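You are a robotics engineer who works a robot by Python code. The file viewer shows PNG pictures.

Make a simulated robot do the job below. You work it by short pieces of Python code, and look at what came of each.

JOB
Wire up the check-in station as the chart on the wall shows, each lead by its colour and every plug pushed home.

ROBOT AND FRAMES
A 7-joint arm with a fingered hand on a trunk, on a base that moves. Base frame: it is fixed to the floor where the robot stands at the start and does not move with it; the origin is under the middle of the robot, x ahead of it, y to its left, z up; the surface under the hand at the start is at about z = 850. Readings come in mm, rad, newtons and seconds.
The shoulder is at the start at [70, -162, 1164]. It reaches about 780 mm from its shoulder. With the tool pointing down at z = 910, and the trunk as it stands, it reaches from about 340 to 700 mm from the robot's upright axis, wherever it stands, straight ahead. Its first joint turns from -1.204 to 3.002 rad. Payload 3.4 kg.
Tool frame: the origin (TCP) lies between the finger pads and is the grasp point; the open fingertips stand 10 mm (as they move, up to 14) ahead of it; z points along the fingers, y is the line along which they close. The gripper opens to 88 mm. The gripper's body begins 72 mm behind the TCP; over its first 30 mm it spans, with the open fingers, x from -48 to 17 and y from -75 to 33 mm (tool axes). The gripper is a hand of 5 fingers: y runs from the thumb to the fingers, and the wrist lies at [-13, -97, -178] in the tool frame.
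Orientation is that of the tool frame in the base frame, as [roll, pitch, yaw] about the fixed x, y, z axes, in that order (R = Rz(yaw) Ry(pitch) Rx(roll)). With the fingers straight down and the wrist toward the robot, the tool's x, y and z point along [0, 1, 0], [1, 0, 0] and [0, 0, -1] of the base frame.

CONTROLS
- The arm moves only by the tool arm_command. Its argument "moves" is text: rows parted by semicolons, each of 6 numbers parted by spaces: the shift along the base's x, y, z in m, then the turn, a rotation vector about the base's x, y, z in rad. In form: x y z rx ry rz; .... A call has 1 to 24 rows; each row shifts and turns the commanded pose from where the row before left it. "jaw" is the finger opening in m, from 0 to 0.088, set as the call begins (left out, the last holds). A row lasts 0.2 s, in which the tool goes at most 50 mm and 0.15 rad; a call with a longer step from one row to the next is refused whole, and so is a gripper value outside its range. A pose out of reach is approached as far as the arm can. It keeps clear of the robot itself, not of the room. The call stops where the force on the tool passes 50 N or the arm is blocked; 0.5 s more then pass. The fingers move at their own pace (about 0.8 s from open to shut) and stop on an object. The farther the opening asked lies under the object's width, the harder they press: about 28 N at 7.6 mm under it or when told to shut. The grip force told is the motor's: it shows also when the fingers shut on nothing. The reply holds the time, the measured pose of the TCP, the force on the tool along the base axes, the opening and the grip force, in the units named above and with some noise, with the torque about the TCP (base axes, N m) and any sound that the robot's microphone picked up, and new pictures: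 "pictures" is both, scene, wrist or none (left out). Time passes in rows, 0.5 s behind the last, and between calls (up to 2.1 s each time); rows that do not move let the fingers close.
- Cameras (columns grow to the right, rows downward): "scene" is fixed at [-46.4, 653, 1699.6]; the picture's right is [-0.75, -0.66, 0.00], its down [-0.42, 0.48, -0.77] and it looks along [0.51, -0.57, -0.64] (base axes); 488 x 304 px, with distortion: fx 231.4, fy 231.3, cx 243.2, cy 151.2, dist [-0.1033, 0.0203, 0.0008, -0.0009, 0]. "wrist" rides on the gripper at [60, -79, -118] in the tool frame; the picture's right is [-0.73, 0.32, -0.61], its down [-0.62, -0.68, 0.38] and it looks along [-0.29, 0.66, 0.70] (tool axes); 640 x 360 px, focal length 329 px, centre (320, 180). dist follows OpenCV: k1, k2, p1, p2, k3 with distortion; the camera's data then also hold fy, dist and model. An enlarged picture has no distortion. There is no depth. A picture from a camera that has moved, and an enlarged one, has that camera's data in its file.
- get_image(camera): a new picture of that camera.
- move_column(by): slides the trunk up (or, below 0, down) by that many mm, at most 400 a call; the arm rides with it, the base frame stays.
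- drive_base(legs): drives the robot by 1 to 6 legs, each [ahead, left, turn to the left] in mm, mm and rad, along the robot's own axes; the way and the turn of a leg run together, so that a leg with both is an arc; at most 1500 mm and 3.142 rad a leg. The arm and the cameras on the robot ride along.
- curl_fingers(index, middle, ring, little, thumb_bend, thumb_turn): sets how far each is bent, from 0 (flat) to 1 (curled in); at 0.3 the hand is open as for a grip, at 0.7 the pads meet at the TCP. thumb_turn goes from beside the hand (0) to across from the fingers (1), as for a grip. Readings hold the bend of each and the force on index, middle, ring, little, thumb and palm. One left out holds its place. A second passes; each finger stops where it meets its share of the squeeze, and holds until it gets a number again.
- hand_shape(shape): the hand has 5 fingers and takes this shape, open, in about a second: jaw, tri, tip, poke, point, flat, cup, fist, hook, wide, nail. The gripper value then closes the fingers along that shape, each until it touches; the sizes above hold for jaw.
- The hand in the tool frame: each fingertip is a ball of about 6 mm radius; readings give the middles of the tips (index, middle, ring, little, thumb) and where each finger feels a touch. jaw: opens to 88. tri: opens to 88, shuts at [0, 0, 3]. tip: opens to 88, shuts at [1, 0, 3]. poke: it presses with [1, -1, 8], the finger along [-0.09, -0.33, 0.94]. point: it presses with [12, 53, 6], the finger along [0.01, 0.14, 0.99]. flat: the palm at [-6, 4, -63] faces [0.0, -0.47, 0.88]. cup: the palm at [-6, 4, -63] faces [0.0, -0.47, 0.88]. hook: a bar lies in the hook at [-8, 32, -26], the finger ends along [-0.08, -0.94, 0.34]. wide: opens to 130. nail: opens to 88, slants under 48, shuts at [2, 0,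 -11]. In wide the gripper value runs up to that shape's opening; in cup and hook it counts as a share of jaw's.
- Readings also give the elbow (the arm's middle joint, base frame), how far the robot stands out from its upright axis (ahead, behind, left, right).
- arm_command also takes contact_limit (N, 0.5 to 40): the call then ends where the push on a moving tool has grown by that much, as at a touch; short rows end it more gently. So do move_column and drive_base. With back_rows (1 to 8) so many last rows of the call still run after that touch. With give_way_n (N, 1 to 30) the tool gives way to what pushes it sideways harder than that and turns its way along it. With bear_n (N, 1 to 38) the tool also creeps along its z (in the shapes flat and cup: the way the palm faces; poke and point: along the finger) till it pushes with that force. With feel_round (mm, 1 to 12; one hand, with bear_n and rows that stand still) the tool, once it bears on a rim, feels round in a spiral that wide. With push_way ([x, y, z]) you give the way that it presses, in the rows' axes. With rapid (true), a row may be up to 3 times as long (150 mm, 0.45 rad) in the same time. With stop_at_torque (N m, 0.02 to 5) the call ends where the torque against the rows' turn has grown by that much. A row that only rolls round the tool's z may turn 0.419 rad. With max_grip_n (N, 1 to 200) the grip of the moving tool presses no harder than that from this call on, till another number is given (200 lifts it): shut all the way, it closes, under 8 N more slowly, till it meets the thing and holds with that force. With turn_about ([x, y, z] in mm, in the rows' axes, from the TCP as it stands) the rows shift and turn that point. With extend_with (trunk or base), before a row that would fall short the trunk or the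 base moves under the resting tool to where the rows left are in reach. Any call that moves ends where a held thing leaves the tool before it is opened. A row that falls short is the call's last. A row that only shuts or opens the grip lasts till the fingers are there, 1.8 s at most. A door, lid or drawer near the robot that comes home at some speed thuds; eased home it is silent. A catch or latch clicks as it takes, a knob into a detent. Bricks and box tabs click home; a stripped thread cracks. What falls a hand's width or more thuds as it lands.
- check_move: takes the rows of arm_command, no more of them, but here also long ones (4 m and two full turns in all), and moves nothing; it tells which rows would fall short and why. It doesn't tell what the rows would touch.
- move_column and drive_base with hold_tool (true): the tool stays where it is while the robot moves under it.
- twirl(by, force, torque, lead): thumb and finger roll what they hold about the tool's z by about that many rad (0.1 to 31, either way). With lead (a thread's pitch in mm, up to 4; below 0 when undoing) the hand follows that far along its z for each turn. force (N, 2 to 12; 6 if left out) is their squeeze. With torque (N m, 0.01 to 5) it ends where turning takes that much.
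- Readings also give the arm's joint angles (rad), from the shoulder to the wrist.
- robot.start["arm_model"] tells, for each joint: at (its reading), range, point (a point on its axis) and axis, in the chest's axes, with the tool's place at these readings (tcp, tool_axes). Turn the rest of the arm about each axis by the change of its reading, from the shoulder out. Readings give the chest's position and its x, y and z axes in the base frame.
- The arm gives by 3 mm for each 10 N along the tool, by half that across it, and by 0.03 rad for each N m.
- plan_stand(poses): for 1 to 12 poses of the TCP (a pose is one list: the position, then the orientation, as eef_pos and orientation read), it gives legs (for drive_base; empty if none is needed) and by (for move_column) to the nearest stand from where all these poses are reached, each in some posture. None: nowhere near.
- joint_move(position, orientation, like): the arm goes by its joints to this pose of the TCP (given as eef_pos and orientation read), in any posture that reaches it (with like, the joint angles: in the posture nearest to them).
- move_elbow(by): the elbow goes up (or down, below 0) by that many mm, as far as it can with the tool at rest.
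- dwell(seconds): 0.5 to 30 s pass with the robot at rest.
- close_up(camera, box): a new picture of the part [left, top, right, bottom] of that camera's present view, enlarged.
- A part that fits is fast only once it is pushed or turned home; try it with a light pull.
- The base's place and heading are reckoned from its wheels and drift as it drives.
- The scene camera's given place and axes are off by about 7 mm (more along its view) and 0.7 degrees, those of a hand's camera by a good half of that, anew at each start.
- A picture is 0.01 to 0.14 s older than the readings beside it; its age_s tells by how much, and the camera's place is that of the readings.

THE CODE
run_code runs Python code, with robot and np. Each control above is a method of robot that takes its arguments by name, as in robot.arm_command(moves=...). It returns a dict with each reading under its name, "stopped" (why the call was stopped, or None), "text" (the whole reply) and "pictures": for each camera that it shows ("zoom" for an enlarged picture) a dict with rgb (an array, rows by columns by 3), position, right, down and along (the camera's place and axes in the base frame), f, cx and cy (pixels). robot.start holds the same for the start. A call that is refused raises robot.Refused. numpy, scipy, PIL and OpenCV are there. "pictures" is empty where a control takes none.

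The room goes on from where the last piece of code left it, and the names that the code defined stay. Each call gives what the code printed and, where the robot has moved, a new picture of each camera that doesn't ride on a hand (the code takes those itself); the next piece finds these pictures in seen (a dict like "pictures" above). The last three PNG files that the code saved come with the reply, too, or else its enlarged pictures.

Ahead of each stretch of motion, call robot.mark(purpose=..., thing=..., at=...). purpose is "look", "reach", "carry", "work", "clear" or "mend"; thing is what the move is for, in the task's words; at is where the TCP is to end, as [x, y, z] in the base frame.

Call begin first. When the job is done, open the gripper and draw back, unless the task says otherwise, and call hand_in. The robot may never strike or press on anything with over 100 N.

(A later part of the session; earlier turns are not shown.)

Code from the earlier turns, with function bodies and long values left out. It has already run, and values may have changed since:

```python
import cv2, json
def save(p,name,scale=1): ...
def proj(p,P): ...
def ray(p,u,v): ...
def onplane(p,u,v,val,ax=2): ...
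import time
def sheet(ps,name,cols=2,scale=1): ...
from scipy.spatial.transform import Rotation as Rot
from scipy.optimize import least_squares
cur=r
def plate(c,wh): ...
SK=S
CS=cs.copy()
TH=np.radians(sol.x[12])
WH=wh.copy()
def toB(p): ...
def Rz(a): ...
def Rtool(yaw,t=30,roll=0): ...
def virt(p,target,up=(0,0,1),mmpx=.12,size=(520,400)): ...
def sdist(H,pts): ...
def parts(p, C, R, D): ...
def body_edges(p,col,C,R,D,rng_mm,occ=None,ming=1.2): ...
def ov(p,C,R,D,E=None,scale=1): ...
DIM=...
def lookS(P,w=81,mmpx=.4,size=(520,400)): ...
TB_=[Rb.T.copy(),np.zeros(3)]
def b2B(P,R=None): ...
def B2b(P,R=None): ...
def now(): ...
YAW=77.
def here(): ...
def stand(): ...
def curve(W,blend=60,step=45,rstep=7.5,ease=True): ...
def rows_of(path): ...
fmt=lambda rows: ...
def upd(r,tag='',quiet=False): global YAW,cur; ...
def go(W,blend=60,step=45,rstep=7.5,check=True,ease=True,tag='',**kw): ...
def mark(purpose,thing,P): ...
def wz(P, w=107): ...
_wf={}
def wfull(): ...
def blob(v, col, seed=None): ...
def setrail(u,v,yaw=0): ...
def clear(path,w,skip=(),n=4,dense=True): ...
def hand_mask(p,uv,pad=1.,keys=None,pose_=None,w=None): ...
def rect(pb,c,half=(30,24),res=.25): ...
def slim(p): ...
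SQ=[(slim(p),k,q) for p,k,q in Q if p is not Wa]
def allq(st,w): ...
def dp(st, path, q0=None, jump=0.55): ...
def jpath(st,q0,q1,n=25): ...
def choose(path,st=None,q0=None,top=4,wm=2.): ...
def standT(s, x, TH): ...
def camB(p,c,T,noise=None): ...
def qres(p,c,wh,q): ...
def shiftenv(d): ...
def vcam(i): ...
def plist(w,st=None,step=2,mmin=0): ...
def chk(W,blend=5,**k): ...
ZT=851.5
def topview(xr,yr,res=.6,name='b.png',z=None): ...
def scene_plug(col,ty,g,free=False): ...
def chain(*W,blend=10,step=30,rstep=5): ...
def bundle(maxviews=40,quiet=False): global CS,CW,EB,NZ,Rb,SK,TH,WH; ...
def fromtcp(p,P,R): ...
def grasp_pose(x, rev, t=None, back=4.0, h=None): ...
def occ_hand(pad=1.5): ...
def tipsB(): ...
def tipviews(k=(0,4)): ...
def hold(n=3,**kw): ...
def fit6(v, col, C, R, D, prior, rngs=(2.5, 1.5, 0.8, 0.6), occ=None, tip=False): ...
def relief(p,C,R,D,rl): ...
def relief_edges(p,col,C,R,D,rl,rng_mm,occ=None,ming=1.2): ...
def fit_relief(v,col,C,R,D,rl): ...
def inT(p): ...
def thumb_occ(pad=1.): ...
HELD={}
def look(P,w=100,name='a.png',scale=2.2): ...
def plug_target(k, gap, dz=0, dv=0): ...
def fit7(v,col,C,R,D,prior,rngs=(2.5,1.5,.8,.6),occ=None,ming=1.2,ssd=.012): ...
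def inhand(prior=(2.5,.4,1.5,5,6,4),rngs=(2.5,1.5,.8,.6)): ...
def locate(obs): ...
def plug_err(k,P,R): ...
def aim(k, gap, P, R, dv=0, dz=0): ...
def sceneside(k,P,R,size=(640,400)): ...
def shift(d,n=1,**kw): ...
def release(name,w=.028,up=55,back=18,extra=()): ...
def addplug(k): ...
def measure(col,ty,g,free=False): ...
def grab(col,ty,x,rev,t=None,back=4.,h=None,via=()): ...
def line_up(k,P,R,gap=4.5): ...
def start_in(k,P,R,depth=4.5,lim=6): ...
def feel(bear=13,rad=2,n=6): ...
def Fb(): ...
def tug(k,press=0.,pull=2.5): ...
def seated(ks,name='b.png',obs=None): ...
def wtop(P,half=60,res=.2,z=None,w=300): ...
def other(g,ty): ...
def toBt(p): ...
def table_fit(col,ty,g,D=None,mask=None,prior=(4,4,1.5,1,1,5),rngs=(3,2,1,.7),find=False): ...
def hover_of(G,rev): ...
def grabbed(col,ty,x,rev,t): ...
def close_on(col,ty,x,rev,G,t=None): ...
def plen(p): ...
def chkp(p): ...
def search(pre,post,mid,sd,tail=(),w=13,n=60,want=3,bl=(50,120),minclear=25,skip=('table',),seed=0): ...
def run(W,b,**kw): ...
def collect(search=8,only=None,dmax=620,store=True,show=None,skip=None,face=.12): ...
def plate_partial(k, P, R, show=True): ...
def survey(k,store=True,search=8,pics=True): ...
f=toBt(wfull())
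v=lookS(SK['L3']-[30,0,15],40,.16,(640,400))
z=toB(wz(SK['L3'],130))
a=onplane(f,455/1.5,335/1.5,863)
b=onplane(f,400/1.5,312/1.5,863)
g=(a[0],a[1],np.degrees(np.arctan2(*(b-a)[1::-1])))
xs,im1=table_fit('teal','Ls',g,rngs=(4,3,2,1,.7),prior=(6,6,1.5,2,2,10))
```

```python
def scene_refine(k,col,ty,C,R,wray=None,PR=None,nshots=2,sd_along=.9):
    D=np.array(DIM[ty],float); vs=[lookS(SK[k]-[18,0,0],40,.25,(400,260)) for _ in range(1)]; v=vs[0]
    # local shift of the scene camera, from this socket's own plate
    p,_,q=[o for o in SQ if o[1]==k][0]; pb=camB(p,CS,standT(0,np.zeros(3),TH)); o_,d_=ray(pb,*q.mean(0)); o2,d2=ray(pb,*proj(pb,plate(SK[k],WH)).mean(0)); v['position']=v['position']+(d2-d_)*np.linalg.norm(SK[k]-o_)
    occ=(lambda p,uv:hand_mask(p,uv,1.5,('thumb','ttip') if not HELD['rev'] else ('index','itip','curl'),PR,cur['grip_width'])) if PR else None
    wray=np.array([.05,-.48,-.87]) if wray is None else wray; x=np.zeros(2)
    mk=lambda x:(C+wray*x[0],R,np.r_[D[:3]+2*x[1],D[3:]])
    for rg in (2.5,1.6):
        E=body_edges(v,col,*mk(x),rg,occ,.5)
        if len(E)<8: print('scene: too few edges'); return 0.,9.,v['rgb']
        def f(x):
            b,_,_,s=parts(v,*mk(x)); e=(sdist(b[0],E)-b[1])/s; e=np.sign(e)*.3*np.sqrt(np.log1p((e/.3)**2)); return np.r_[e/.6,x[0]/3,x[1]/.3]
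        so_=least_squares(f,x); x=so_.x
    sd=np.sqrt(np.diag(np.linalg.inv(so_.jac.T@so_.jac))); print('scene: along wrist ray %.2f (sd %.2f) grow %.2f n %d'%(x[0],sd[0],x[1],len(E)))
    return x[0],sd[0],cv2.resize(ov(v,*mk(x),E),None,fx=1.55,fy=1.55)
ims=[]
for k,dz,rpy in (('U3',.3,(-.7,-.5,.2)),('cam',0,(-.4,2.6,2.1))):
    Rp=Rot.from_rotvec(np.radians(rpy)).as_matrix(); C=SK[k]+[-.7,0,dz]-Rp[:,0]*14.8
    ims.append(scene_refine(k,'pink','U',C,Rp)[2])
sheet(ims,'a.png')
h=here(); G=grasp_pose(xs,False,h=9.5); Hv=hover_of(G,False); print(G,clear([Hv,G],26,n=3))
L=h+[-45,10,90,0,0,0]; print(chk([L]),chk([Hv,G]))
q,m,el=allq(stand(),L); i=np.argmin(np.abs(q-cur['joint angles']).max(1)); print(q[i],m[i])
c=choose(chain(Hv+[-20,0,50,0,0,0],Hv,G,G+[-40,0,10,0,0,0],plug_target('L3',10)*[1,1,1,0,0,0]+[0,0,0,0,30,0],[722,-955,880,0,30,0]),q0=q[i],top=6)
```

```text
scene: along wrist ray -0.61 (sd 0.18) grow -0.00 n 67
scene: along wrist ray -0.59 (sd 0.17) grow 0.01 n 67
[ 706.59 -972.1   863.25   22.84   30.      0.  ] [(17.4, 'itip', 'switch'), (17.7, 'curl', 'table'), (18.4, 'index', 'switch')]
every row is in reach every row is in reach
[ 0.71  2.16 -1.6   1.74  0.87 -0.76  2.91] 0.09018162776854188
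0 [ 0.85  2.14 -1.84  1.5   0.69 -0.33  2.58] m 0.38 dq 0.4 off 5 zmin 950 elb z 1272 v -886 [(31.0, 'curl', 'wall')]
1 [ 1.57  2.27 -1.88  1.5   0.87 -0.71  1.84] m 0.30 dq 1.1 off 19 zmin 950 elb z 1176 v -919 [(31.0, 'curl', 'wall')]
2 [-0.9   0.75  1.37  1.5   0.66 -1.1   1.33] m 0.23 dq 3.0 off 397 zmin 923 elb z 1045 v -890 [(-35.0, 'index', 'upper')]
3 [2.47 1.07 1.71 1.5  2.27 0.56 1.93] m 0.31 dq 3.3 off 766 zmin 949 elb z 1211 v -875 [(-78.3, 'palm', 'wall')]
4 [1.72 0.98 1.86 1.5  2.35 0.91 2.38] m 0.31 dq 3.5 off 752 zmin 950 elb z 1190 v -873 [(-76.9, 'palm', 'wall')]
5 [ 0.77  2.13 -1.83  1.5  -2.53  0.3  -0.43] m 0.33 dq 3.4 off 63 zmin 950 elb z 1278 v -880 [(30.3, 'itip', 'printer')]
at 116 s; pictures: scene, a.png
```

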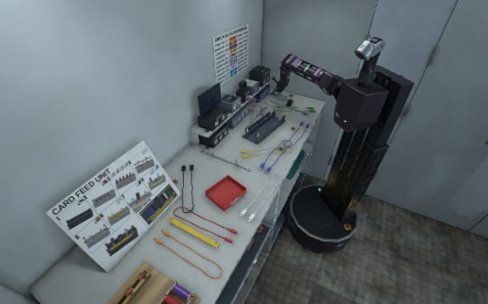

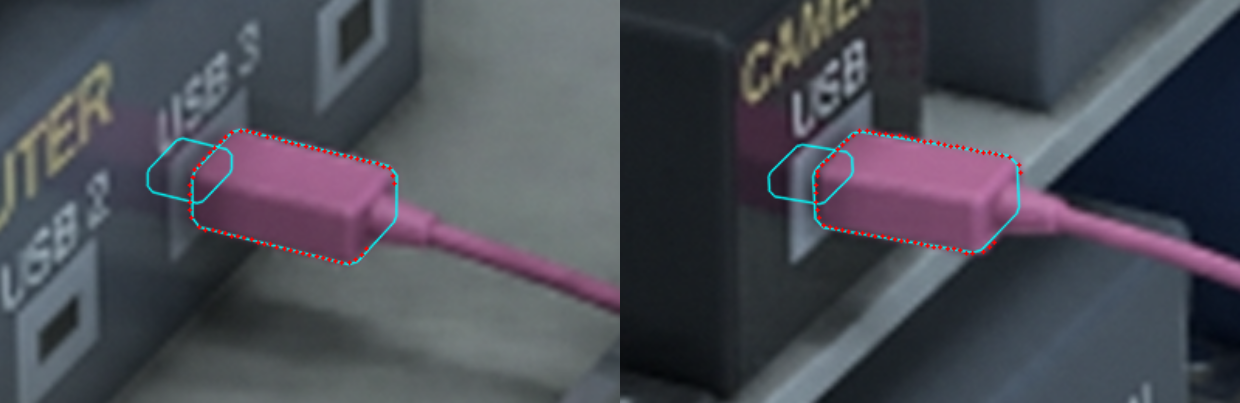

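```python
mark('mend','teal lead, first plug',G)
L=h+[-50,25,85,15,-4,-5]
go([h+[-8,0,20,0,0,0],L],blend=15,jaw=.03,max_grip_n=18)
c=choose(chain(Hv,G,G+[-40,0,10,0,0,0],[700,-955,880,0,30,0],[722,-955,880,0,30,0]),top=6)
```

```text
t=118 [ 646.7 -926.9  964.6   13.5   30.4    0.7] F [-0.4 -0.2 -0.4] w 30.5 gf 0.0 q [-0.8   2.3  -1.32  1.82  2.58  0.55  1.85]  
0 [ 1.11  2.01 -2.04  1.34  0.65 -0.34  2.55] m 0.37 dq 1.9 off 40 zmin 900 elb z 1220 v -888 [(29.5, 'curl', 'wall')]
1 [ 1.8   2.2  -2.07  1.34  0.78 -0.66  1.81] m 0.37 dq 2.6 off 67 zmin 900 elb z 1133 v -915 [(21.9, 'curl', 'wall')]
2 [-0.89  0.8   1.19  1.34  0.64 -0.91  1.42] m 0.22 dq 2.5 off 374 zmin 768 elb z 1052 v -886 [(-30.0, 'palm', 'table')]
3 [1.15 0.91 2.05 1.34 2.56 0.98 2.68] m 0.30 dq 3.4 off 629 zmin 900 elb z 1102 v -809 [(-71.2, 'curl', 'wall')]
4 [2.35 1.2  1.92 1.34 2.36 0.48 1.83] m 0.30 dq 3.2 off 777 zmin 900 elb z 1195 v -842 [(-78.4, 'palm', 'wall')]
5 [ 1.21  0.92  2.06  1.34 -0.61 -0.95 -0.51] m 0.45 dq 3.4 off 667 zmin 890 elb z 1111 v -810 [(-72.4, 'palm', 'wall')]
at 118 s; pictures: scene
```

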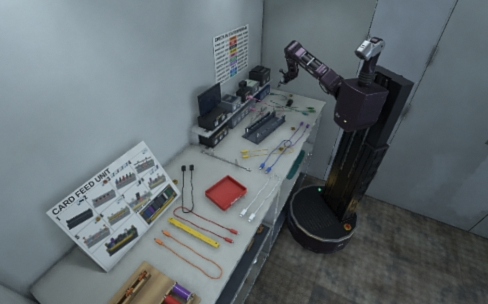

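```python
def jmove(w,like,tag='joint'):
    P_,R_=B2b(np.array(w[:3],float),Rtool(*w[3:]))
    global YAW
    r=robot.joint_move(position=[float(x) for x in P_],orientation=[float(x) for x in Rot.from_matrix(R_).as_euler('xyz')],like=[float(x) for x in like]); YAW=w[3]
    return upd(r,tag)
def wfull():
    p=robot.get_image(camera='wrist')['pictures']['wrist']; p['T']=(TB_[0].copy(),TB_[1].copy()); return p
_w0=wfull
def wfull():
    key=(cur['time_s'],int(time.time()/2))
    if key not in _wf: _wf.clear(); _wf[key]=_w0()
    return _wf[key]
H2=Hv+[-5,0,10,0,0,0]; like=(c[0]+c[1])/2; J=jpath(stand(),np.array(cur['joint angles']),like); print(clear(J[:,:6],30,n=2,dense=False))
jmove(H2,like)
xs,im1=table_fit('teal','Ls',xs,rngs=(3,2,1,.7),prior=(6,6,1.5,2,2,10)); sheet([im1,wfull()],'a.png')
```

```text
[(23.9, 'curl', 'wall'), (24.5, 'palm', 'wall')]
joint t=121 [ 678.3 -982.2  908.6   22.7   30.1    0.1] F [0.3 0.  0. ] w 30.5 gf 0.0 q [ 1.42  2.13 -2.04  1.41  0.77 -0.52  2.15]  
plug [ 711.62 -969.18   23.12] z -0.9 tilt [-2.59  0.48] err 0.020 n 196
at 121 s; pictures: scene, a.png
```

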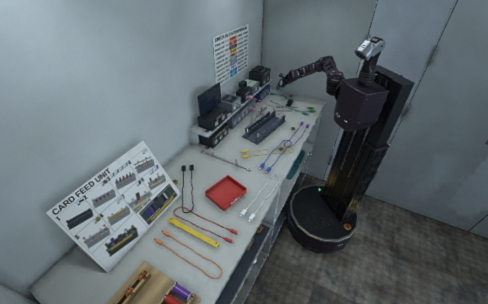

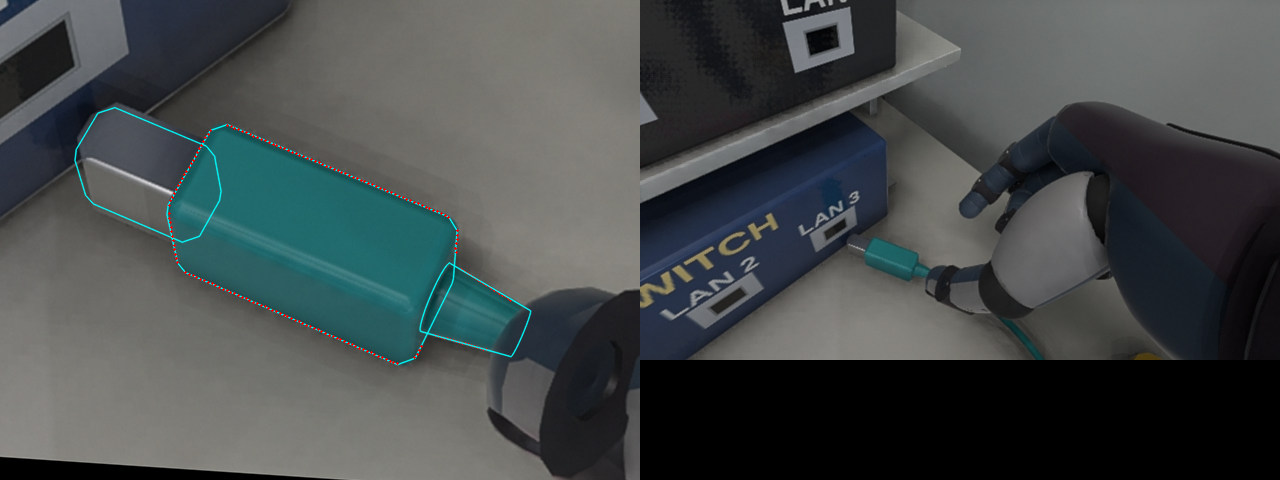

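```python
collect(search=6)
Rp=Rz(xs[2]); Rt_=Rtool(xs[2],30); tipT=np.array(cur['fingertips'][0])
ball=np.r_[xs[:2],xs[3]+7.85+6]+Rp@[-2,3.2,0]; T1=np.r_[ball-Rt_@tipT,xs[2],30,0]; print(T1,clear([T1,T1+np.r_[Rp@[0,22,0],0,0,0]],30,n=3))
go([T1+[-3,0,14,0,0,0],T1+[0,0,4,0,0,0]],blend=6,step=14)
xs2,im1=table_fit('teal','Ls',xs,rngs=(2,1,.7),prior=(3,3,1.,1,1,3)); print(Rp.T@(tipsB()[0]-xs2[[0,1,3]]))
ball=np.r_[xs2[:2],xs2[3]+7.85+6]+Rp@[-2,3.2,0]; d=ball-tipsB()[0]; print(d)
shift(d+[0,0,-2.5],6,contact_limit=1.2); print(Rp.T@(tipsB()[0]-xs2[[0,1,3]]),cur['finger forces'])
sheet([im1,toB(wz(ball,200))],'a.png')
```

```text
plates ['L2', 'L3', 'pL']
[ 699.06 -949.53  875.29   23.12   30.      0.  ] [(24.1, 'itip', 'switch'), (25.2, 'index', 'switch'), (29.7, 'curl', 'table')]
 t=123 [ 698.  -948.7  879.4   23.4   29.7   -0. ] F [-1.2  0.3 -0.4] w 30.5 gf 0.0 q [ 1.54  2.04 -2.15  1.39  0.66 -0.58  2.28]  
plug [ 711.19 -969.81   23.38] z -0.4 tilt [-3.71  0.66] err 0.029 n 132
[-1.97  4.79 17.43]
[ 0.6  -1.47 -3.58]
 t=125 [ 698.1 -952.3  875.8   23.3   29.9    0.1] F [-0.5  0.2 -0.3] w 30.5 gf 0.1 q [ 1.55  2.03 -2.17  1.37  0.66 -0.56  2.28] stopped in row 6: the force on the tool changed by as much as was asked; the commanded pose now lies on the row's line, as far along as the tool got stopped in row 6: the force on the tool changed by as much as was asked; the commanded pose now lies on the row's line, as far along as the tool got
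[-3.31  1.43 13.81] [0.0, 0.1, 0.0, 0.1, 0.0, 0.0]
at 125 s; pictures: scene, a.png
```

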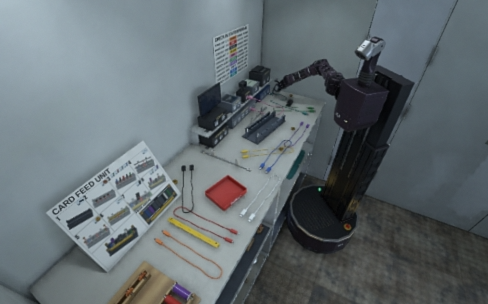

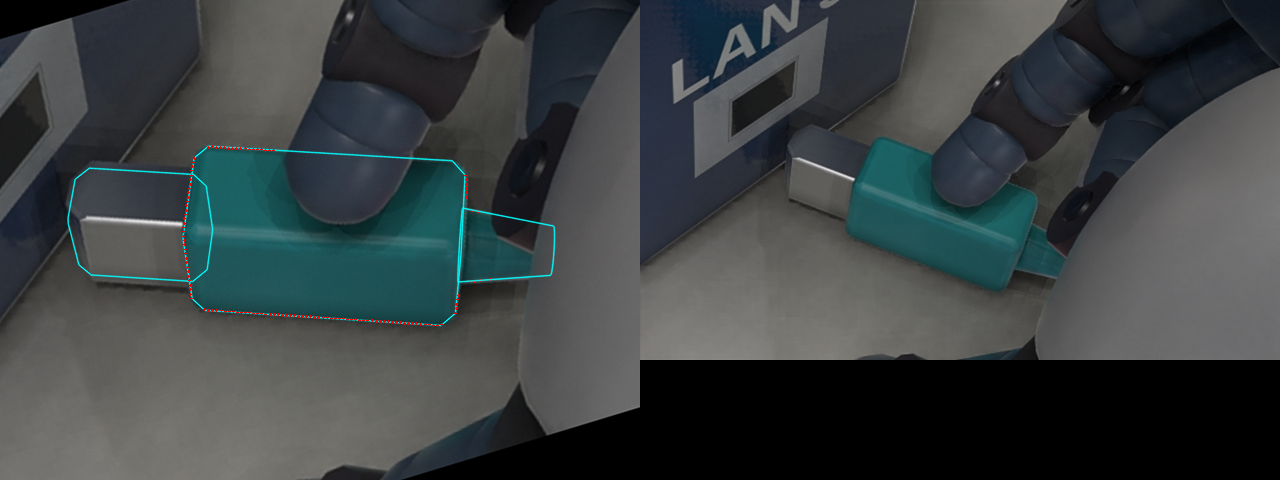

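```python
D_=[[0,1.6,-.4],[0,0,-1.5],[0,3,0],[0,4,-.2],[0,4,-.4],[0,4,-.5],[0,4,-.3],[0,3,1]]
upd(robot.arm_command(moves=fmt([np.r_[TB_[0].T@Rp@np.array(d)/1000,0,0,0] for d in D_])))
sheet([toB(wz(ball+Rp@[0,12,-10],240)),lookS(ball+[0,10,-12],40,.16,(640,360))],'a.png')
```

```text
t=126 [ 691.8 -930.   873.1   23.3   29.7   -0. ] F [-0.8  0.3 -1.5] w 30.1 gf 0.0 q [ 1.58  2.05 -2.17  1.47  0.58 -0.65  2.34]
at 126 s; pictures: scene, a.png
```

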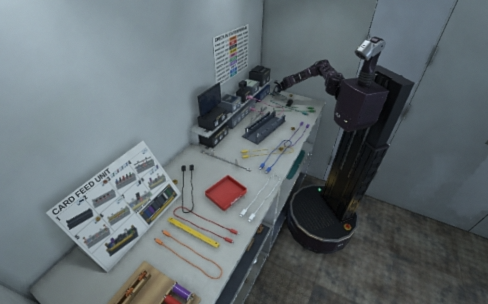

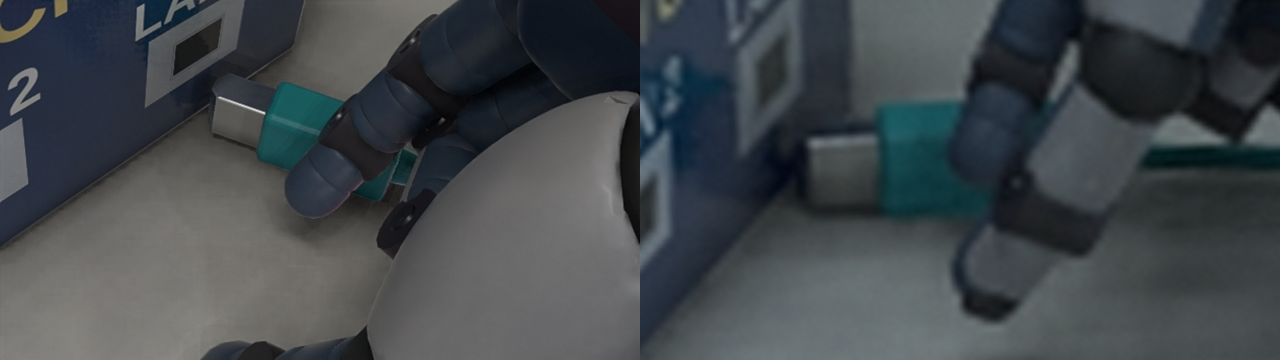

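```python
xs2,im1=table_fit('teal','Ls',xs2,rngs=(2,1,.7),prior=(3,3,1.,1,1,3))
ball=np.r_[xs2[:2],xs2[3]+7.85+6]+Rp@[-2,1.5,0]; h=here(); T1=h.copy(); T1[:3]+=ball-tipsB()[0]
go([h+[0,0,7,0,0,0],T1+[0,0,5,0,0,0],T1+[0,0,1.5,0,0,0]],blend=4,step=8)
print(Rp.T@(tipsB()[0]-xs2[[0,1,3]]))
shift([0,0,-7],7,contact_limit=2.5); print(Rp.T@(tipsB()[0]-xs2[[0,1,3]]),cur['finger forces'])
sheet([toB(wz(ball+Rp@[0,0,-10],240)),lookS(ball+[0,0,-12],40,.16,(640,360))],'a.png')
```

```text
plug [ 712.18 -971.2    24.08] z -3.1 tilt [-1.38  0.91] err 0.032 n 72
 t=128 [ 697.2 -950.9  875.6   23.3   29.9   -0. ] F [-0.1  0.4  4.1] w 30.7 gf 0.0 q [ 1.56  2.03 -2.18  1.37  0.65 -0.56  2.29]  touch: [[-5.3, 22.8, 8.2], -, -, -, -]
[-4.24  3.07 16.68]
 t=129 [ 697.2 -951.9  876.    23.3   29.9   -0.1] F [0.2 0.3 2.4] w 30.4 gf 0.0 q [ 1.56  2.03 -2.18  1.37  0.65 -0.56  2.29] stopped in row 3: the force on the tool changed by as much as was asked; the commanded pose now lies on the row's line, as far along as the tool got touch: [[-4.2, 21.6, 8.2], -, -, -, -] | stopped in row 3: the force on the tool changed by as much as was asked; the commanded pose now lies on the row's line, as far along as the tool got
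[-4.58  2.08 17.12] [2.3, 0.0, 0.0, 0.1, 0.0, 0.0]
at 129 s; pictures: scene, a.png
```

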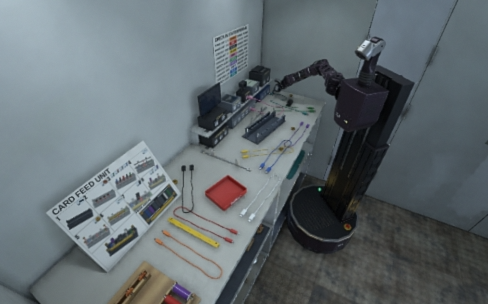

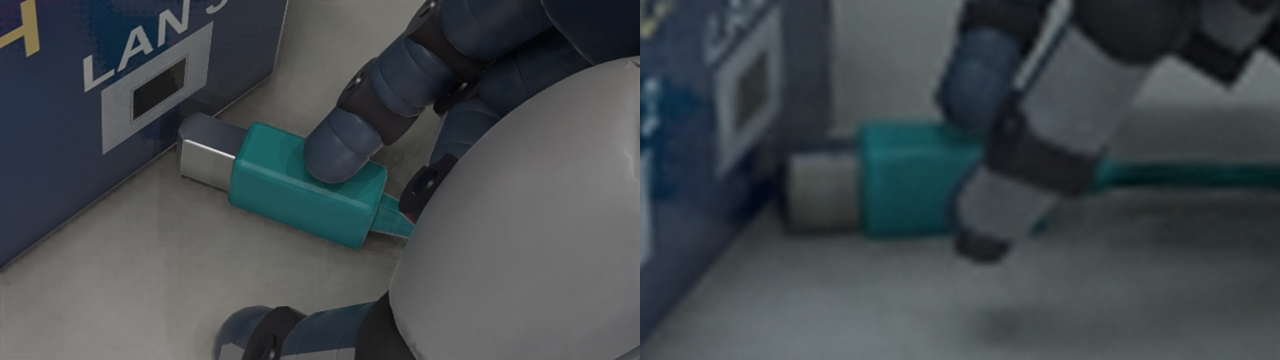

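```python
D_=[[0,2,0],[0,3,0],[0,3,0],[0,3,0],[0,2,0]]
upd(robot.arm_command(moves=fmt([np.r_[TB_[0].T@Rp@np.array(d)/1000,0,0,0] for d in D_])))
sheet([toB(wz(ball+Rp@[0,6,-10],200)),lookS(ball+[0,6,-12],40,.16,(640,360))],'a.png'); print(cur['finger forces'])
```

```text
t=130 [ 692.4 -938.6  875.7   23.3   29.7   -0. ] F [ 0.1 -0.3 -0.7] w 31.4 gf 0.1 q [ 1.56  2.06 -2.16  1.45  0.6  -0.62  2.32]  
[0.0, 0.0, 0.1, 0.0, 0.0, 0.0]
at 130 s; pictures: scene, a.png
```

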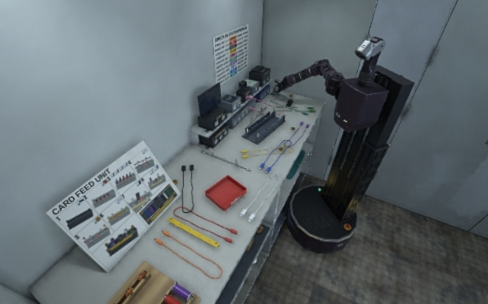

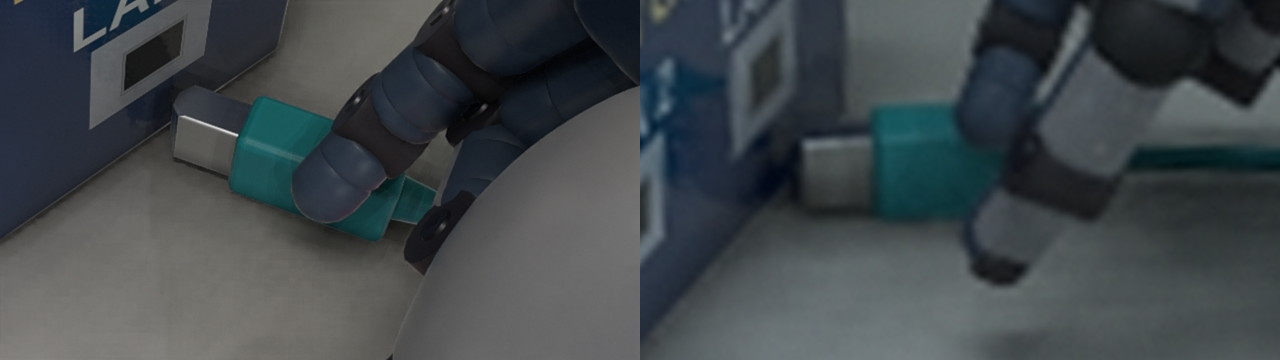

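```python
xs3,im1=table_fit('teal','Ls',xs,rngs=(2,1,.7),prior=(3,3,.4,1,1,3))
ball=np.r_[xs3[:2],872.6]+Rp@[-2,.5,0]; h=here(); T1=h.copy(); T1[:3]+=ball-tipsB()[0]
go([h+[0,0,3.5,0,0,0],T1+[0,0,3,0,0,0],T1+[0,0,.8,0,0,0]],blend=3,step=8)
print(Rp.T@(tipsB()[0]-xs3[[0,1,3]]))
D_=[[0,0,0]]*4+[[0,1,0]]*11
upd(robot.arm_command(moves=fmt([np.r_[TB_[0].T@Rp@np.array(d)/1000,0,0,0] for d in D_]),bear_n=3,push_way=[0,0,-1]))
sheet([toB(wz(ball+Rp@[0,6,-10],200)),lookS(ball+[0,6,-12],40,.16,(640,360))],'a.png'); print(cur['finger forces'],Rp.T@(tipsB()[0]-xs3[[0,1,3]]))
```

```text
plug [ 711.14 -969.75   24.15] z -0.9 tilt [-3.88  0.76] err 0.044 n 109
 t=132 [ 699.9 -950.9  876.3   23.3   29.7   -0. ] F [-0.5 -0.2  0.7] w 31.4 gf 0.0 q [ 1.55  2.03 -2.17  1.37  0.65 -0.56  2.28]  
[-1.32  0.22 15.19]
 t=135 [ 693.4 -941.   875.8   23.3   29.7   -0. ] F [-0.4  0.1  3.1] w 29.5 gf 0.1 q [ 1.56  2.05 -2.17  1.43  0.61 -0.61  2.31]  touch: [[-3.7, 22.1, 9.6], -, -, -, -]
[3.0, 0.0, 0.0, 0.1, 0.1, 0.0] [-3.19 12.11 14.39]
at 135 s; pictures: scene, a.png
```

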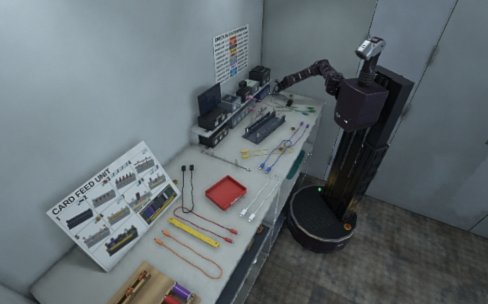

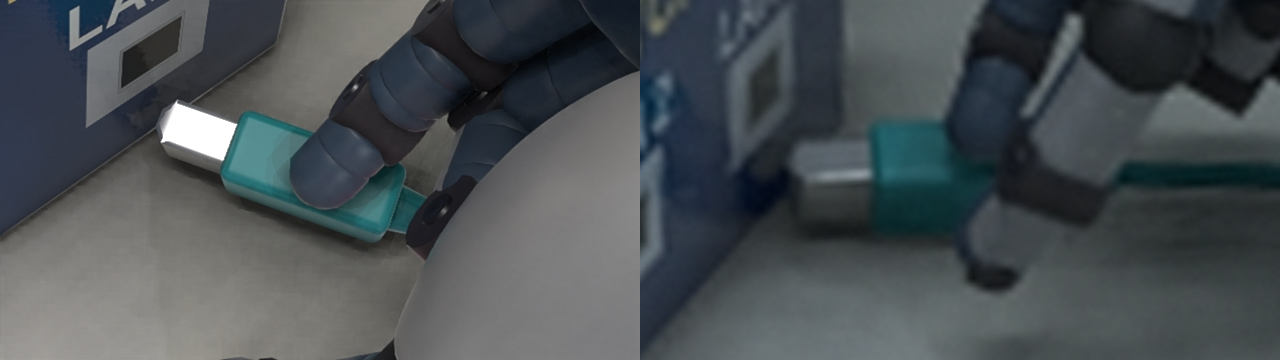

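```python
D_=[[0,1.2,0]]*10
upd(robot.arm_command(moves=fmt([np.r_[TB_[0].T@Rp@np.array(d)/1000,0,0,0] for d in D_]),bear_n=2.5,push_way=[0,0,-1]))
sheet([toB(wz(ball+Rp@[0,14,-10],200)),lookS(ball+[0,14,-12],40,.16,(640,360))],'a.png'); print(cur['finger forces'],Rp.T@(tipsB()[0]-xs3[[0,1,3]]))
```

```text
t=138 [ 689.9 -928.7  869.3   23.3   29.7   -0. ] F [ 0.4  0.  -0.5] w 30.1 gf 0.0 q [ 1.59  2.06 -2.19  1.48  0.56 -0.65  2.36]  
[0.0, 0.0, 0.0, 0.0, 0.0, 0.0] [-1.56 24.76  7.89]
at 138 s; pictures: scene, a.png
```

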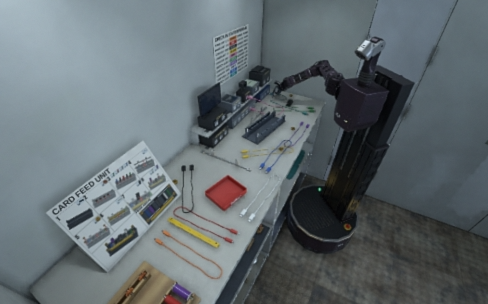

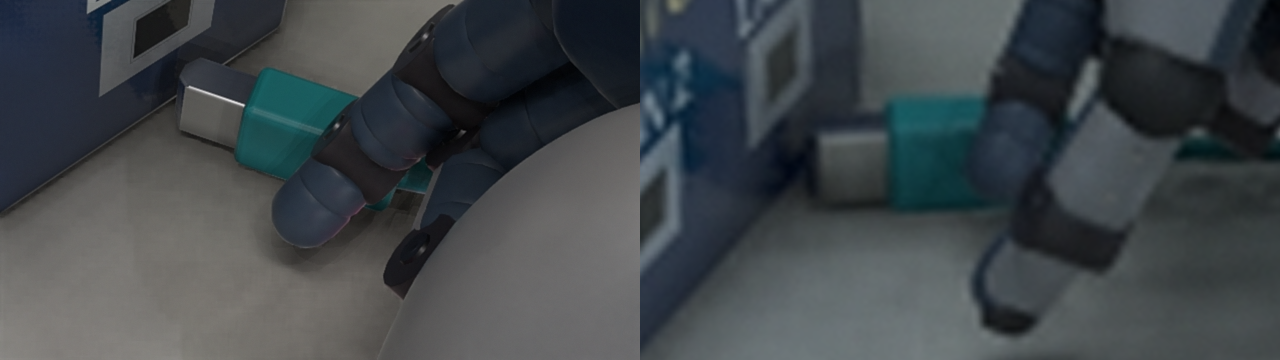

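```python
xs3,im1=table_fit('teal','Ls',xs3,rngs=(2,1,.7),prior=(3,3,.4,1,1,3)); Rp=Rz(xs3[2])
def tip_at(l,hh,a=-2):
    T=here(); T[:3]+=np.r_[xs3[:2],ZT-.5+hh]+Rp@[a,l,0]-tipsB()[0]; return T
W=[tip_at(22,28),tip_at(-16,28),tip_at(-16,12.5),tip_at(-12,12.5),tip_at(-4,18),tip_at(5,21.5)]
p=np.vstack([curve([here()]+W[:3],6,12),curve(W[2:],2,2.5,ease=False)[1:]]); print(len(p),clear(p,30,n=2))
upd(robot.arm_command(moves=fmt(rows_of(p))))
sheet([toB(wz(ball+Rp@[0,10,-10],200)),lookS(ball+[0,10,-12],40,.16,(640,360))],'a.png')
```

```text
plug [ 711.34 -968.44   24.42] z -1.5 tilt [-3.02  0.73] err 0.045 n 87
19 [(17.1, 'itip', 'switch'), (18.1, 'index', 'switch')]
 t=142 [ 698.4 -947.4  875.8   23.3   29.7   -0. ] F [ 0.3  0.8 -0.1] w 30.1 gf 0.2 q [ 1.56  2.03 -2.17  1.39  0.64 -0.58  2.29]
at 142 s; pictures: scene, a.png
```

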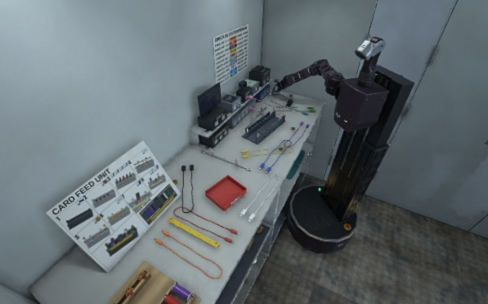

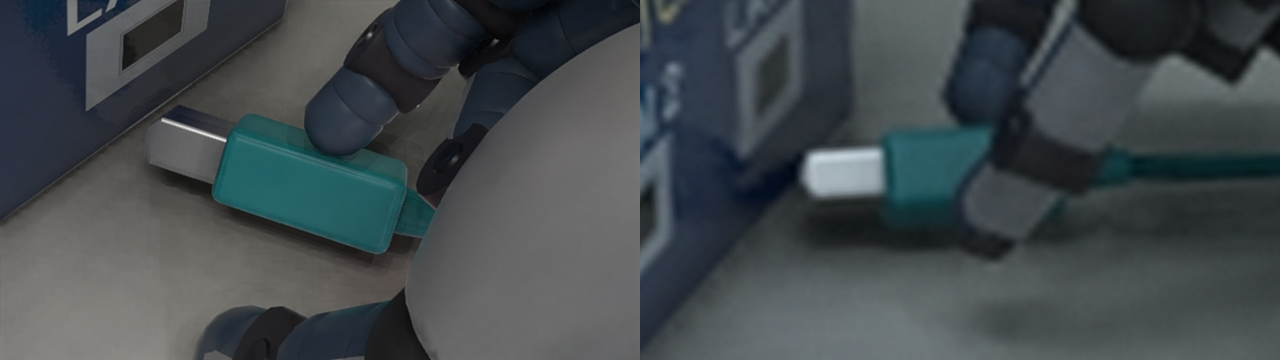

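```python
def pose_fit(col,ty,C,R,prior=(3,3,3,25,3,5),rngs=(3,2,1,.7)):
    f=toB(wfull()); w=max(107,75*329/np.linalg.norm(C-f['position'])*16/9*.8); v=virt(toBt(wz(C,w)),C,mmpx=.11,size=(640,400))
    o=fit7(v,col,C,R,DIM[ty],prior,rngs,occ_hand(1.5),ssd=.003); e=Rot.from_matrix(o[1]).as_euler('xyz',degrees=True); print('plug',o[0],'rpy',e,'err %.3f n %d'%o[5:]); return o[0],o[1],o[4]
Cc,Rc_,im=pose_fit('teal','L',np.r_[xs3[:2],860.3]+Rp@[0,7,0],Rp@Rot.from_euler('x',35,degrees=True).as_matrix())
print(Rp.T@(tipsB()[0]-Cc),Rp.T@(Cc-np.r_[xs3[:2],851])); sheet([im],'a.png',1)
```

```text
plug [ 707.18 -961.46  861.68] rpy [42.29  1.19 26.14] err 0.014 n 115
[-0.8  -4.87 11.14] [-0.9   8.08 10.68]
at 142 s; pictures: a.png
```

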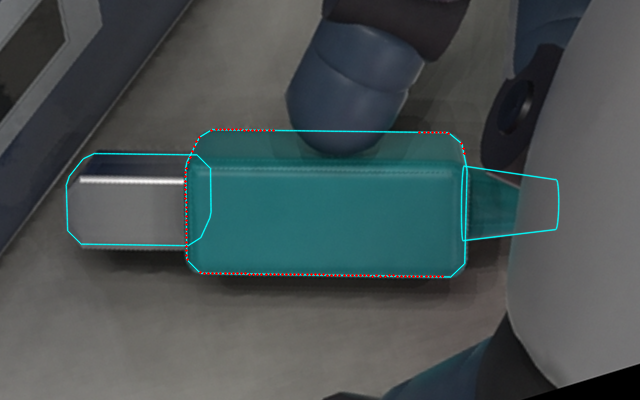

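```python
W=[tip_at(9,21.8),tip_at(13,20.5),tip_at(14,19.8)]
p=curve([here()]+W,2,2.5,ease=False)
upd(robot.arm_command(moves=fmt(rows_of(p))))
Cc,Rc_,im=pose_fit('teal','L',np.r_[xs3[:2],858.3]+Rp@[0,14,0],Rp@Rot.from_euler('x',8,degrees=True).as_matrix())
print(Rp.T@(tipsB()[0]-Cc),Rp.T@(Cc-np.r_[xs3[:2],851])); sheet([im,lookS(ball+[0,10,-12],40,.16,(640,400))],'a.png',2)
```

```text
t=143 [ 693.1 -935.6  874.3   23.3   29.7   -0. ] F [-0.5  0.   0.3] w 30.1 gf 0.1 q [ 1.57  2.05 -2.17  1.45  0.6  -0.63  2.33]  
plug [ 704.43 -956.21  858.36] rpy [17.9   0.62 26.16] err 0.017 n 123
[-0.37  2.07 12.96] [-1.24 13.99  7.36]
at 143 s; pictures: scene, a.png
```

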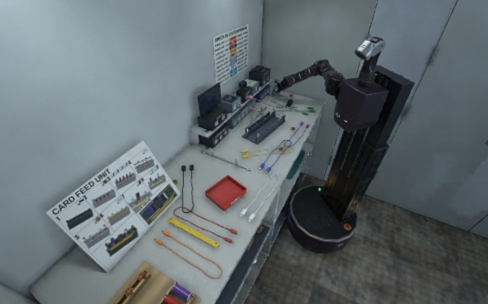

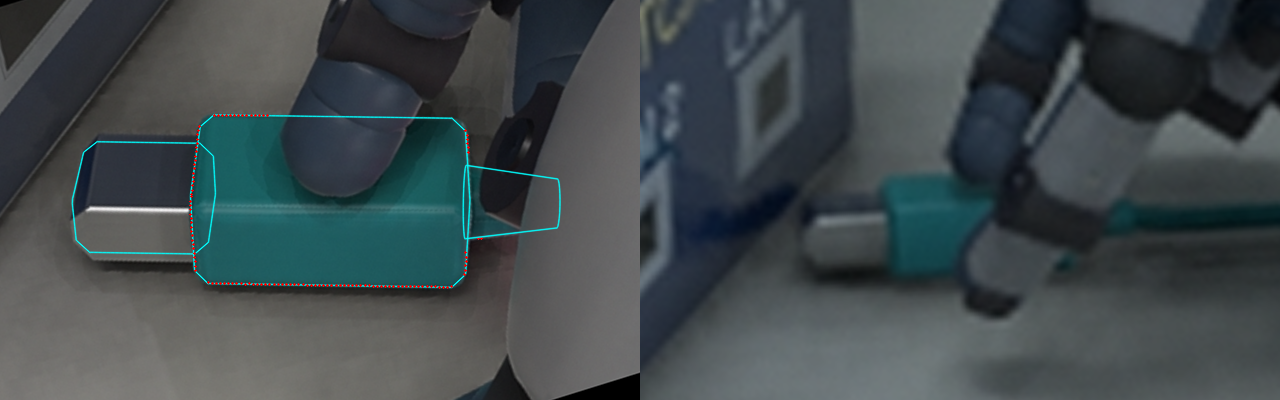

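```python
topview((330,760),(-1080,-720),.5,name='a.png'); look([620,-930,870],45,'b.png',2); save(wfull(),'c.png',1.3)
```

```text
at 143 s; pictures: a.png, b.png, c.png
```

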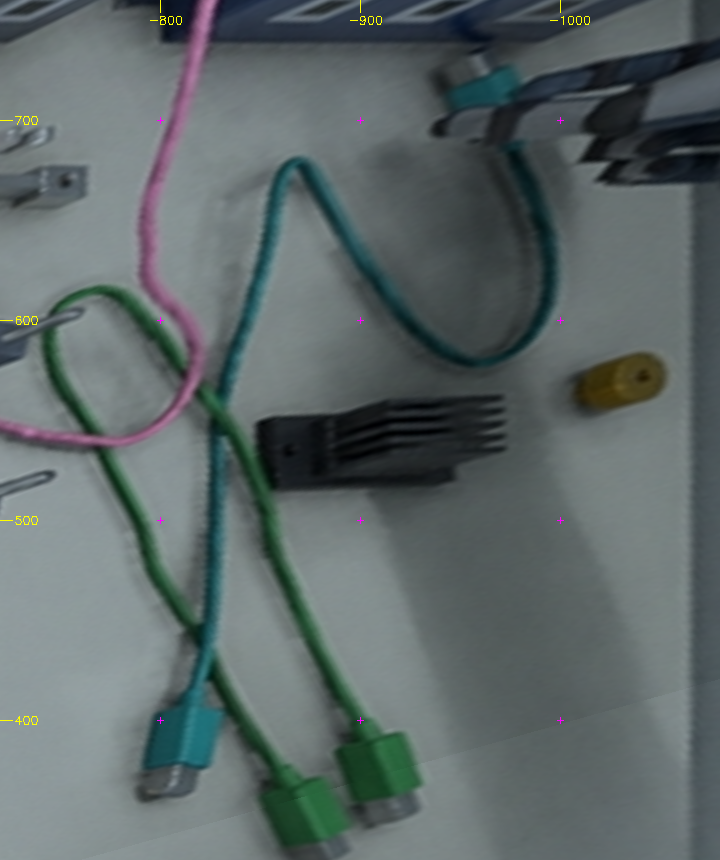

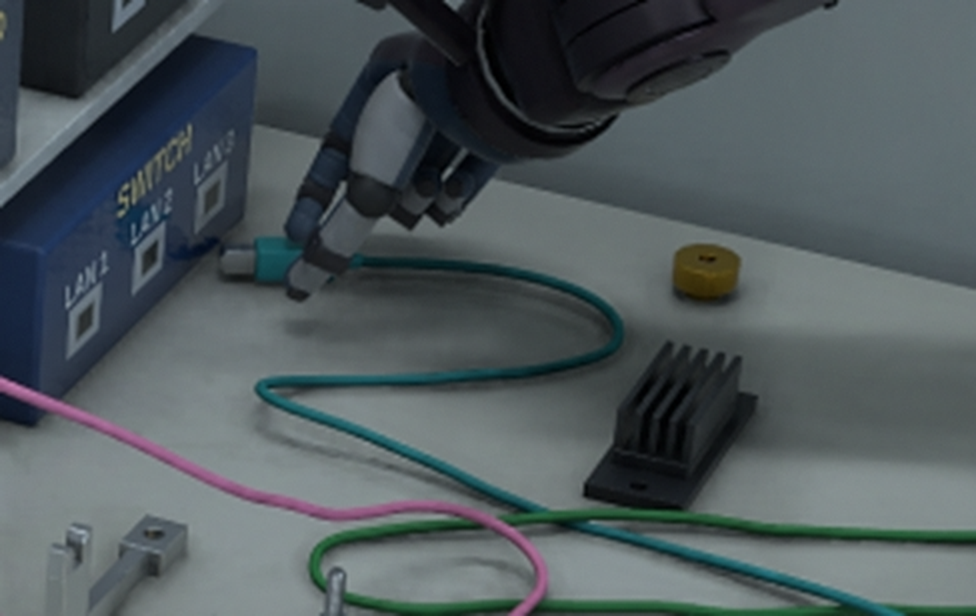

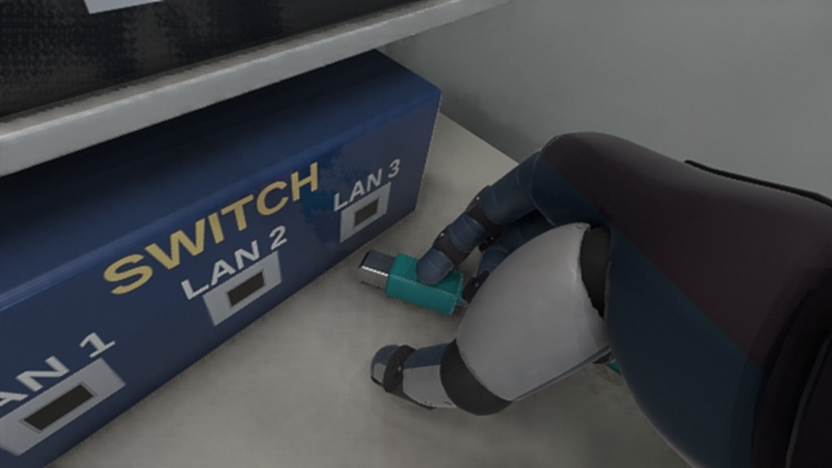

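```python
D_=[[0,0,0]]*2+[[-2.2,.4,0]]*7
upd(robot.arm_command(moves=fmt([np.r_[TB_[0].T@Rp@np.array(d)/1000,0,0,0] for d in D_]),bear_n=2,push_way=[0,0,-1]))
h=here(); T=h+[-6,-2,24,-10,0,-12]; go([T],step=12)
im=toBt(wfull()); save(im,'a.png',1.3)
v=virt(toBt(wz([695,-968,858],300)),np.array([695,-968,858.]),mmpx=.2,size=(480,400)); v['tgt']=np.array([695,-968,858.]); c=onplane(v,*blob(v,'teal'),858.8); print(c)
xs3,im1=table_fit('teal','Ls',(c[0],c[1],24),rngs=(3,2,1,.7),prior=(3,3,.6,2,2,8)); sheet([im1],'b.png',1)
```

```text
t=146 [ 677.  -939.8  873.    23.3   29.7   -0. ] F [ 0.2 -0.7  1.7] w 29.4 gf 0.1 q [ 1.57  2.1  -2.17  1.5   0.56 -0.63  2.34]  touch: [[-4.2, 20.4, 8.5], -, -, -, -]
 t=147 [ 672.1 -940.8  897.6   13.4   29.8  -11.9] F [ 0.5 -0.5 -0.5] w 31.5 gf 0.1 q [ 1.64  2.1  -2.17  1.65  0.32 -1.04  2.52]  
[ 711.12 -973.61  858.8 ]
plug [ 710.76 -972.94   21.  ] z -0.3 tilt [-8.48  0.49] err 0.025 n 223
at 147 s; pictures: scene, a.png, b.png
```

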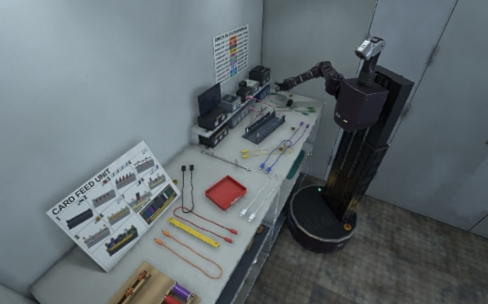

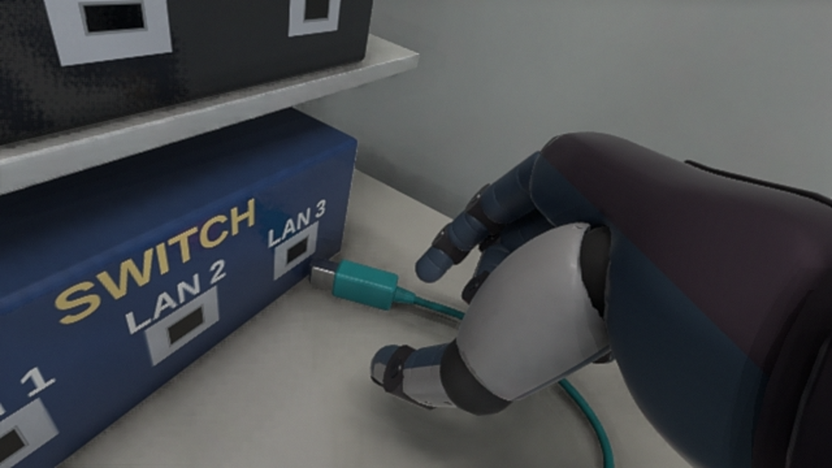

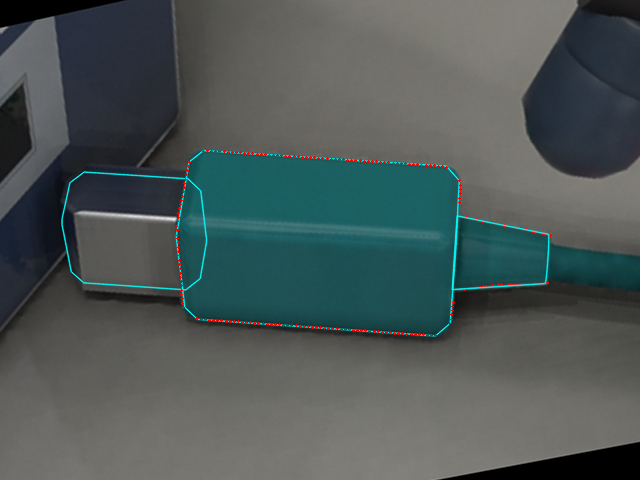

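```python
xg2,im,e,n=scene_plug('green','L',(377,-905,-155)); xg1,im2,e,n=scene_plug('green','L',(353,-868,-150)); print(xg2,xg1); sheet(im+im2,'a.png')
st=stand(); xg2[2]%=360
def rep(s,W):
    a=dp(s,chain(*W)); return None if a is None else (float(round(a[1].max(),2)),a[0][a[1].argmax()].round(1).tolist())
for rev in (False,True):
    G=grasp_pose(xg2,rev,h=7.6); G[3]%=360; Hv=hover_of(G,rev); print(rev,G,clear([Hv,G],28,n=2))
    I=np.array([703,SK['L1'][1],880,180,-35,0]) if rev else np.array([703,SK['L1'][1],880,360,30,0])
    for z in (1130,1190,1260,1330):
        s=(st[0],st[1],st[2],z)
        print(z,'pick',rep(s,[Hv,G]),'ins',rep(s,[I+[-25,0,40,0,0,0],I,I+[22,0,0,0,0,0]]),'all',rep(s,[G,G+[0,0,120,0,0,0],(G+I)/2+[0,0,170,0,0,0],I+[-25,0,40,0,0,0],I]))
```

```text
[ 375.46 -901.5  -158.68] [ 353.29 -864.36 -151.54]
False [ 380.4  -899.57  861.35  201.32   30.      0.  ] [(15.8, 'curl', 'table'), (44.2, 'palm', 'table')]
1130 pick (0.03, [-0.1, 2.0, -1.6, 1.5, -0.0, 1.4, 0.6]) ins (0.66, [1.5, 0.3, 1.7, 1.9, -1.0, -0.7, 0.2]) all (-0.08, [0.3, 2.0, -1.9, 1.5, -0.2, 1.3, 0.6])
1190 pick (0.1, [-0.1, 1.9, -1.6, 1.4, -0.0, 1.3, 0.6]) ins (0.71, [1.3, 0.3, 1.9, 1.8, -0.9, -0.7, 0.2]) all (0.04, [0.5, 1.8, -2.0, 1.3, -0.2, 1.3, 0.7])
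1260 pick (0.13, [2.4, 1.5, 2.1, 1.2, 0.1, 1.3, 0.5]) ins (0.68, [1.0, 0.3, 1.9, 1.6, -0.8, -0.7, 0.5]) all (0.1, [2.2, 1.6, 2.3, 1.1, 0.0, 1.2, 0.5])
1330 pick (0.08, [-0.4, 1.4, -1.2, 0.9, -0.1, 1.3, 0.7]) ins (0.66, [0.8, 0.3, 1.9, 1.4, -0.8, -0.6, 0.7]) all (0.08, [-0.1, 1.3, -1.6, 0.8, 0.0, 1.3, 0.6])
True [ 380.57 -899.5   861.23   21.32  -35.      0.  ] [(27.1, 'curl', 'table'), (55.4, 'cam', 'table')]
1130 pick (0.18, [-0.1, 2.3, -1.4, 2.3, 1.2, -0.9, 2.3]) ins (0.45, [0.4, 2.0, -1.6, 1.3, 0.6, 1.0, 0.2]) all (-0.02, [1.2, 0.4, 2.0, 2.3, 2.1, 0.7, 2.2])
1190 pick (0.26, [-0.2, 2.1, -1.4, 2.2, 1.1, -0.9, 2.5]) ins (0.37, [0.2, 1.9, -1.6, 1.2, 0.9, 1.0, 0.0]) all (0.07, [1.0, 0.3, 2.1, 2.2, 2.1, 0.7, 2.4])
1260 pick (0.42, [0.7, 0.1, 2.0, 2.1, -1.0, -1.0, -0.4]) ins None all (0.13, [-0.6, 1.7, -0.9, 2.0, 1.0, -1.0, 2.6])
1330 pick (0.45, [0.6, 0.1, 2.1, 1.9, -1.0, -0.9, -0.2]) ins None all None
at 147 s; pictures: a.png
```

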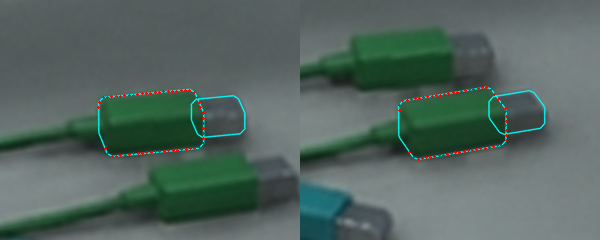

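```python
G=grasp_pose(xg2,True,h=7.8); G[3]%=360; Hv=hover_of(G,True); h=here()
res_=search([h+[-25,15,60,0,0,6]],[Hv],[500,-890,1000,20,-5,0],[40,30,30,15,15,8],tail=[G],w=28,minclear=20)
if not res_: c=choose(chain(Hv,G))
```

```text
ok 441 [[577.0, -834.0, 949.0, 18.0, 0.0, -6.0]]
ok 443 [[538.0, -893.0, 1013.0, 14.0, -4.0, -2.0]]
ok 443 [[503.0, -888.0, 999.0, 19.0, -6.0, 0.0]]
tried 3 1s
at 147 s; pictures: scene
```

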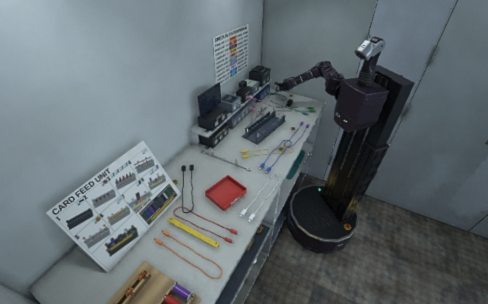

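```python
mark('reach','green lead, first plug',G)
run(*res_[2],jaw=.028)
x,im1=table_fit('green','L',xg2,find=True,rngs=(4,3,2,1,.7)); x[2]%=360; sheet([im1,wfull()],'a.png')
```

```text
t=150 [ 380.7 -901.9  902.7   21.4  -34.9   -0.3] F [ 0.5  0.6 -0.5] w 28.3 gf 0.1 q [ 0.37  2.11 -1.66  2.27  1.07 -1.21  2.31]  
plug [ 375.51 -904.18 -160.94] z -3.0 tilt [-1.1  -1.15] err 0.055 n 179
at 150 s; pictures: scene, a.png
```

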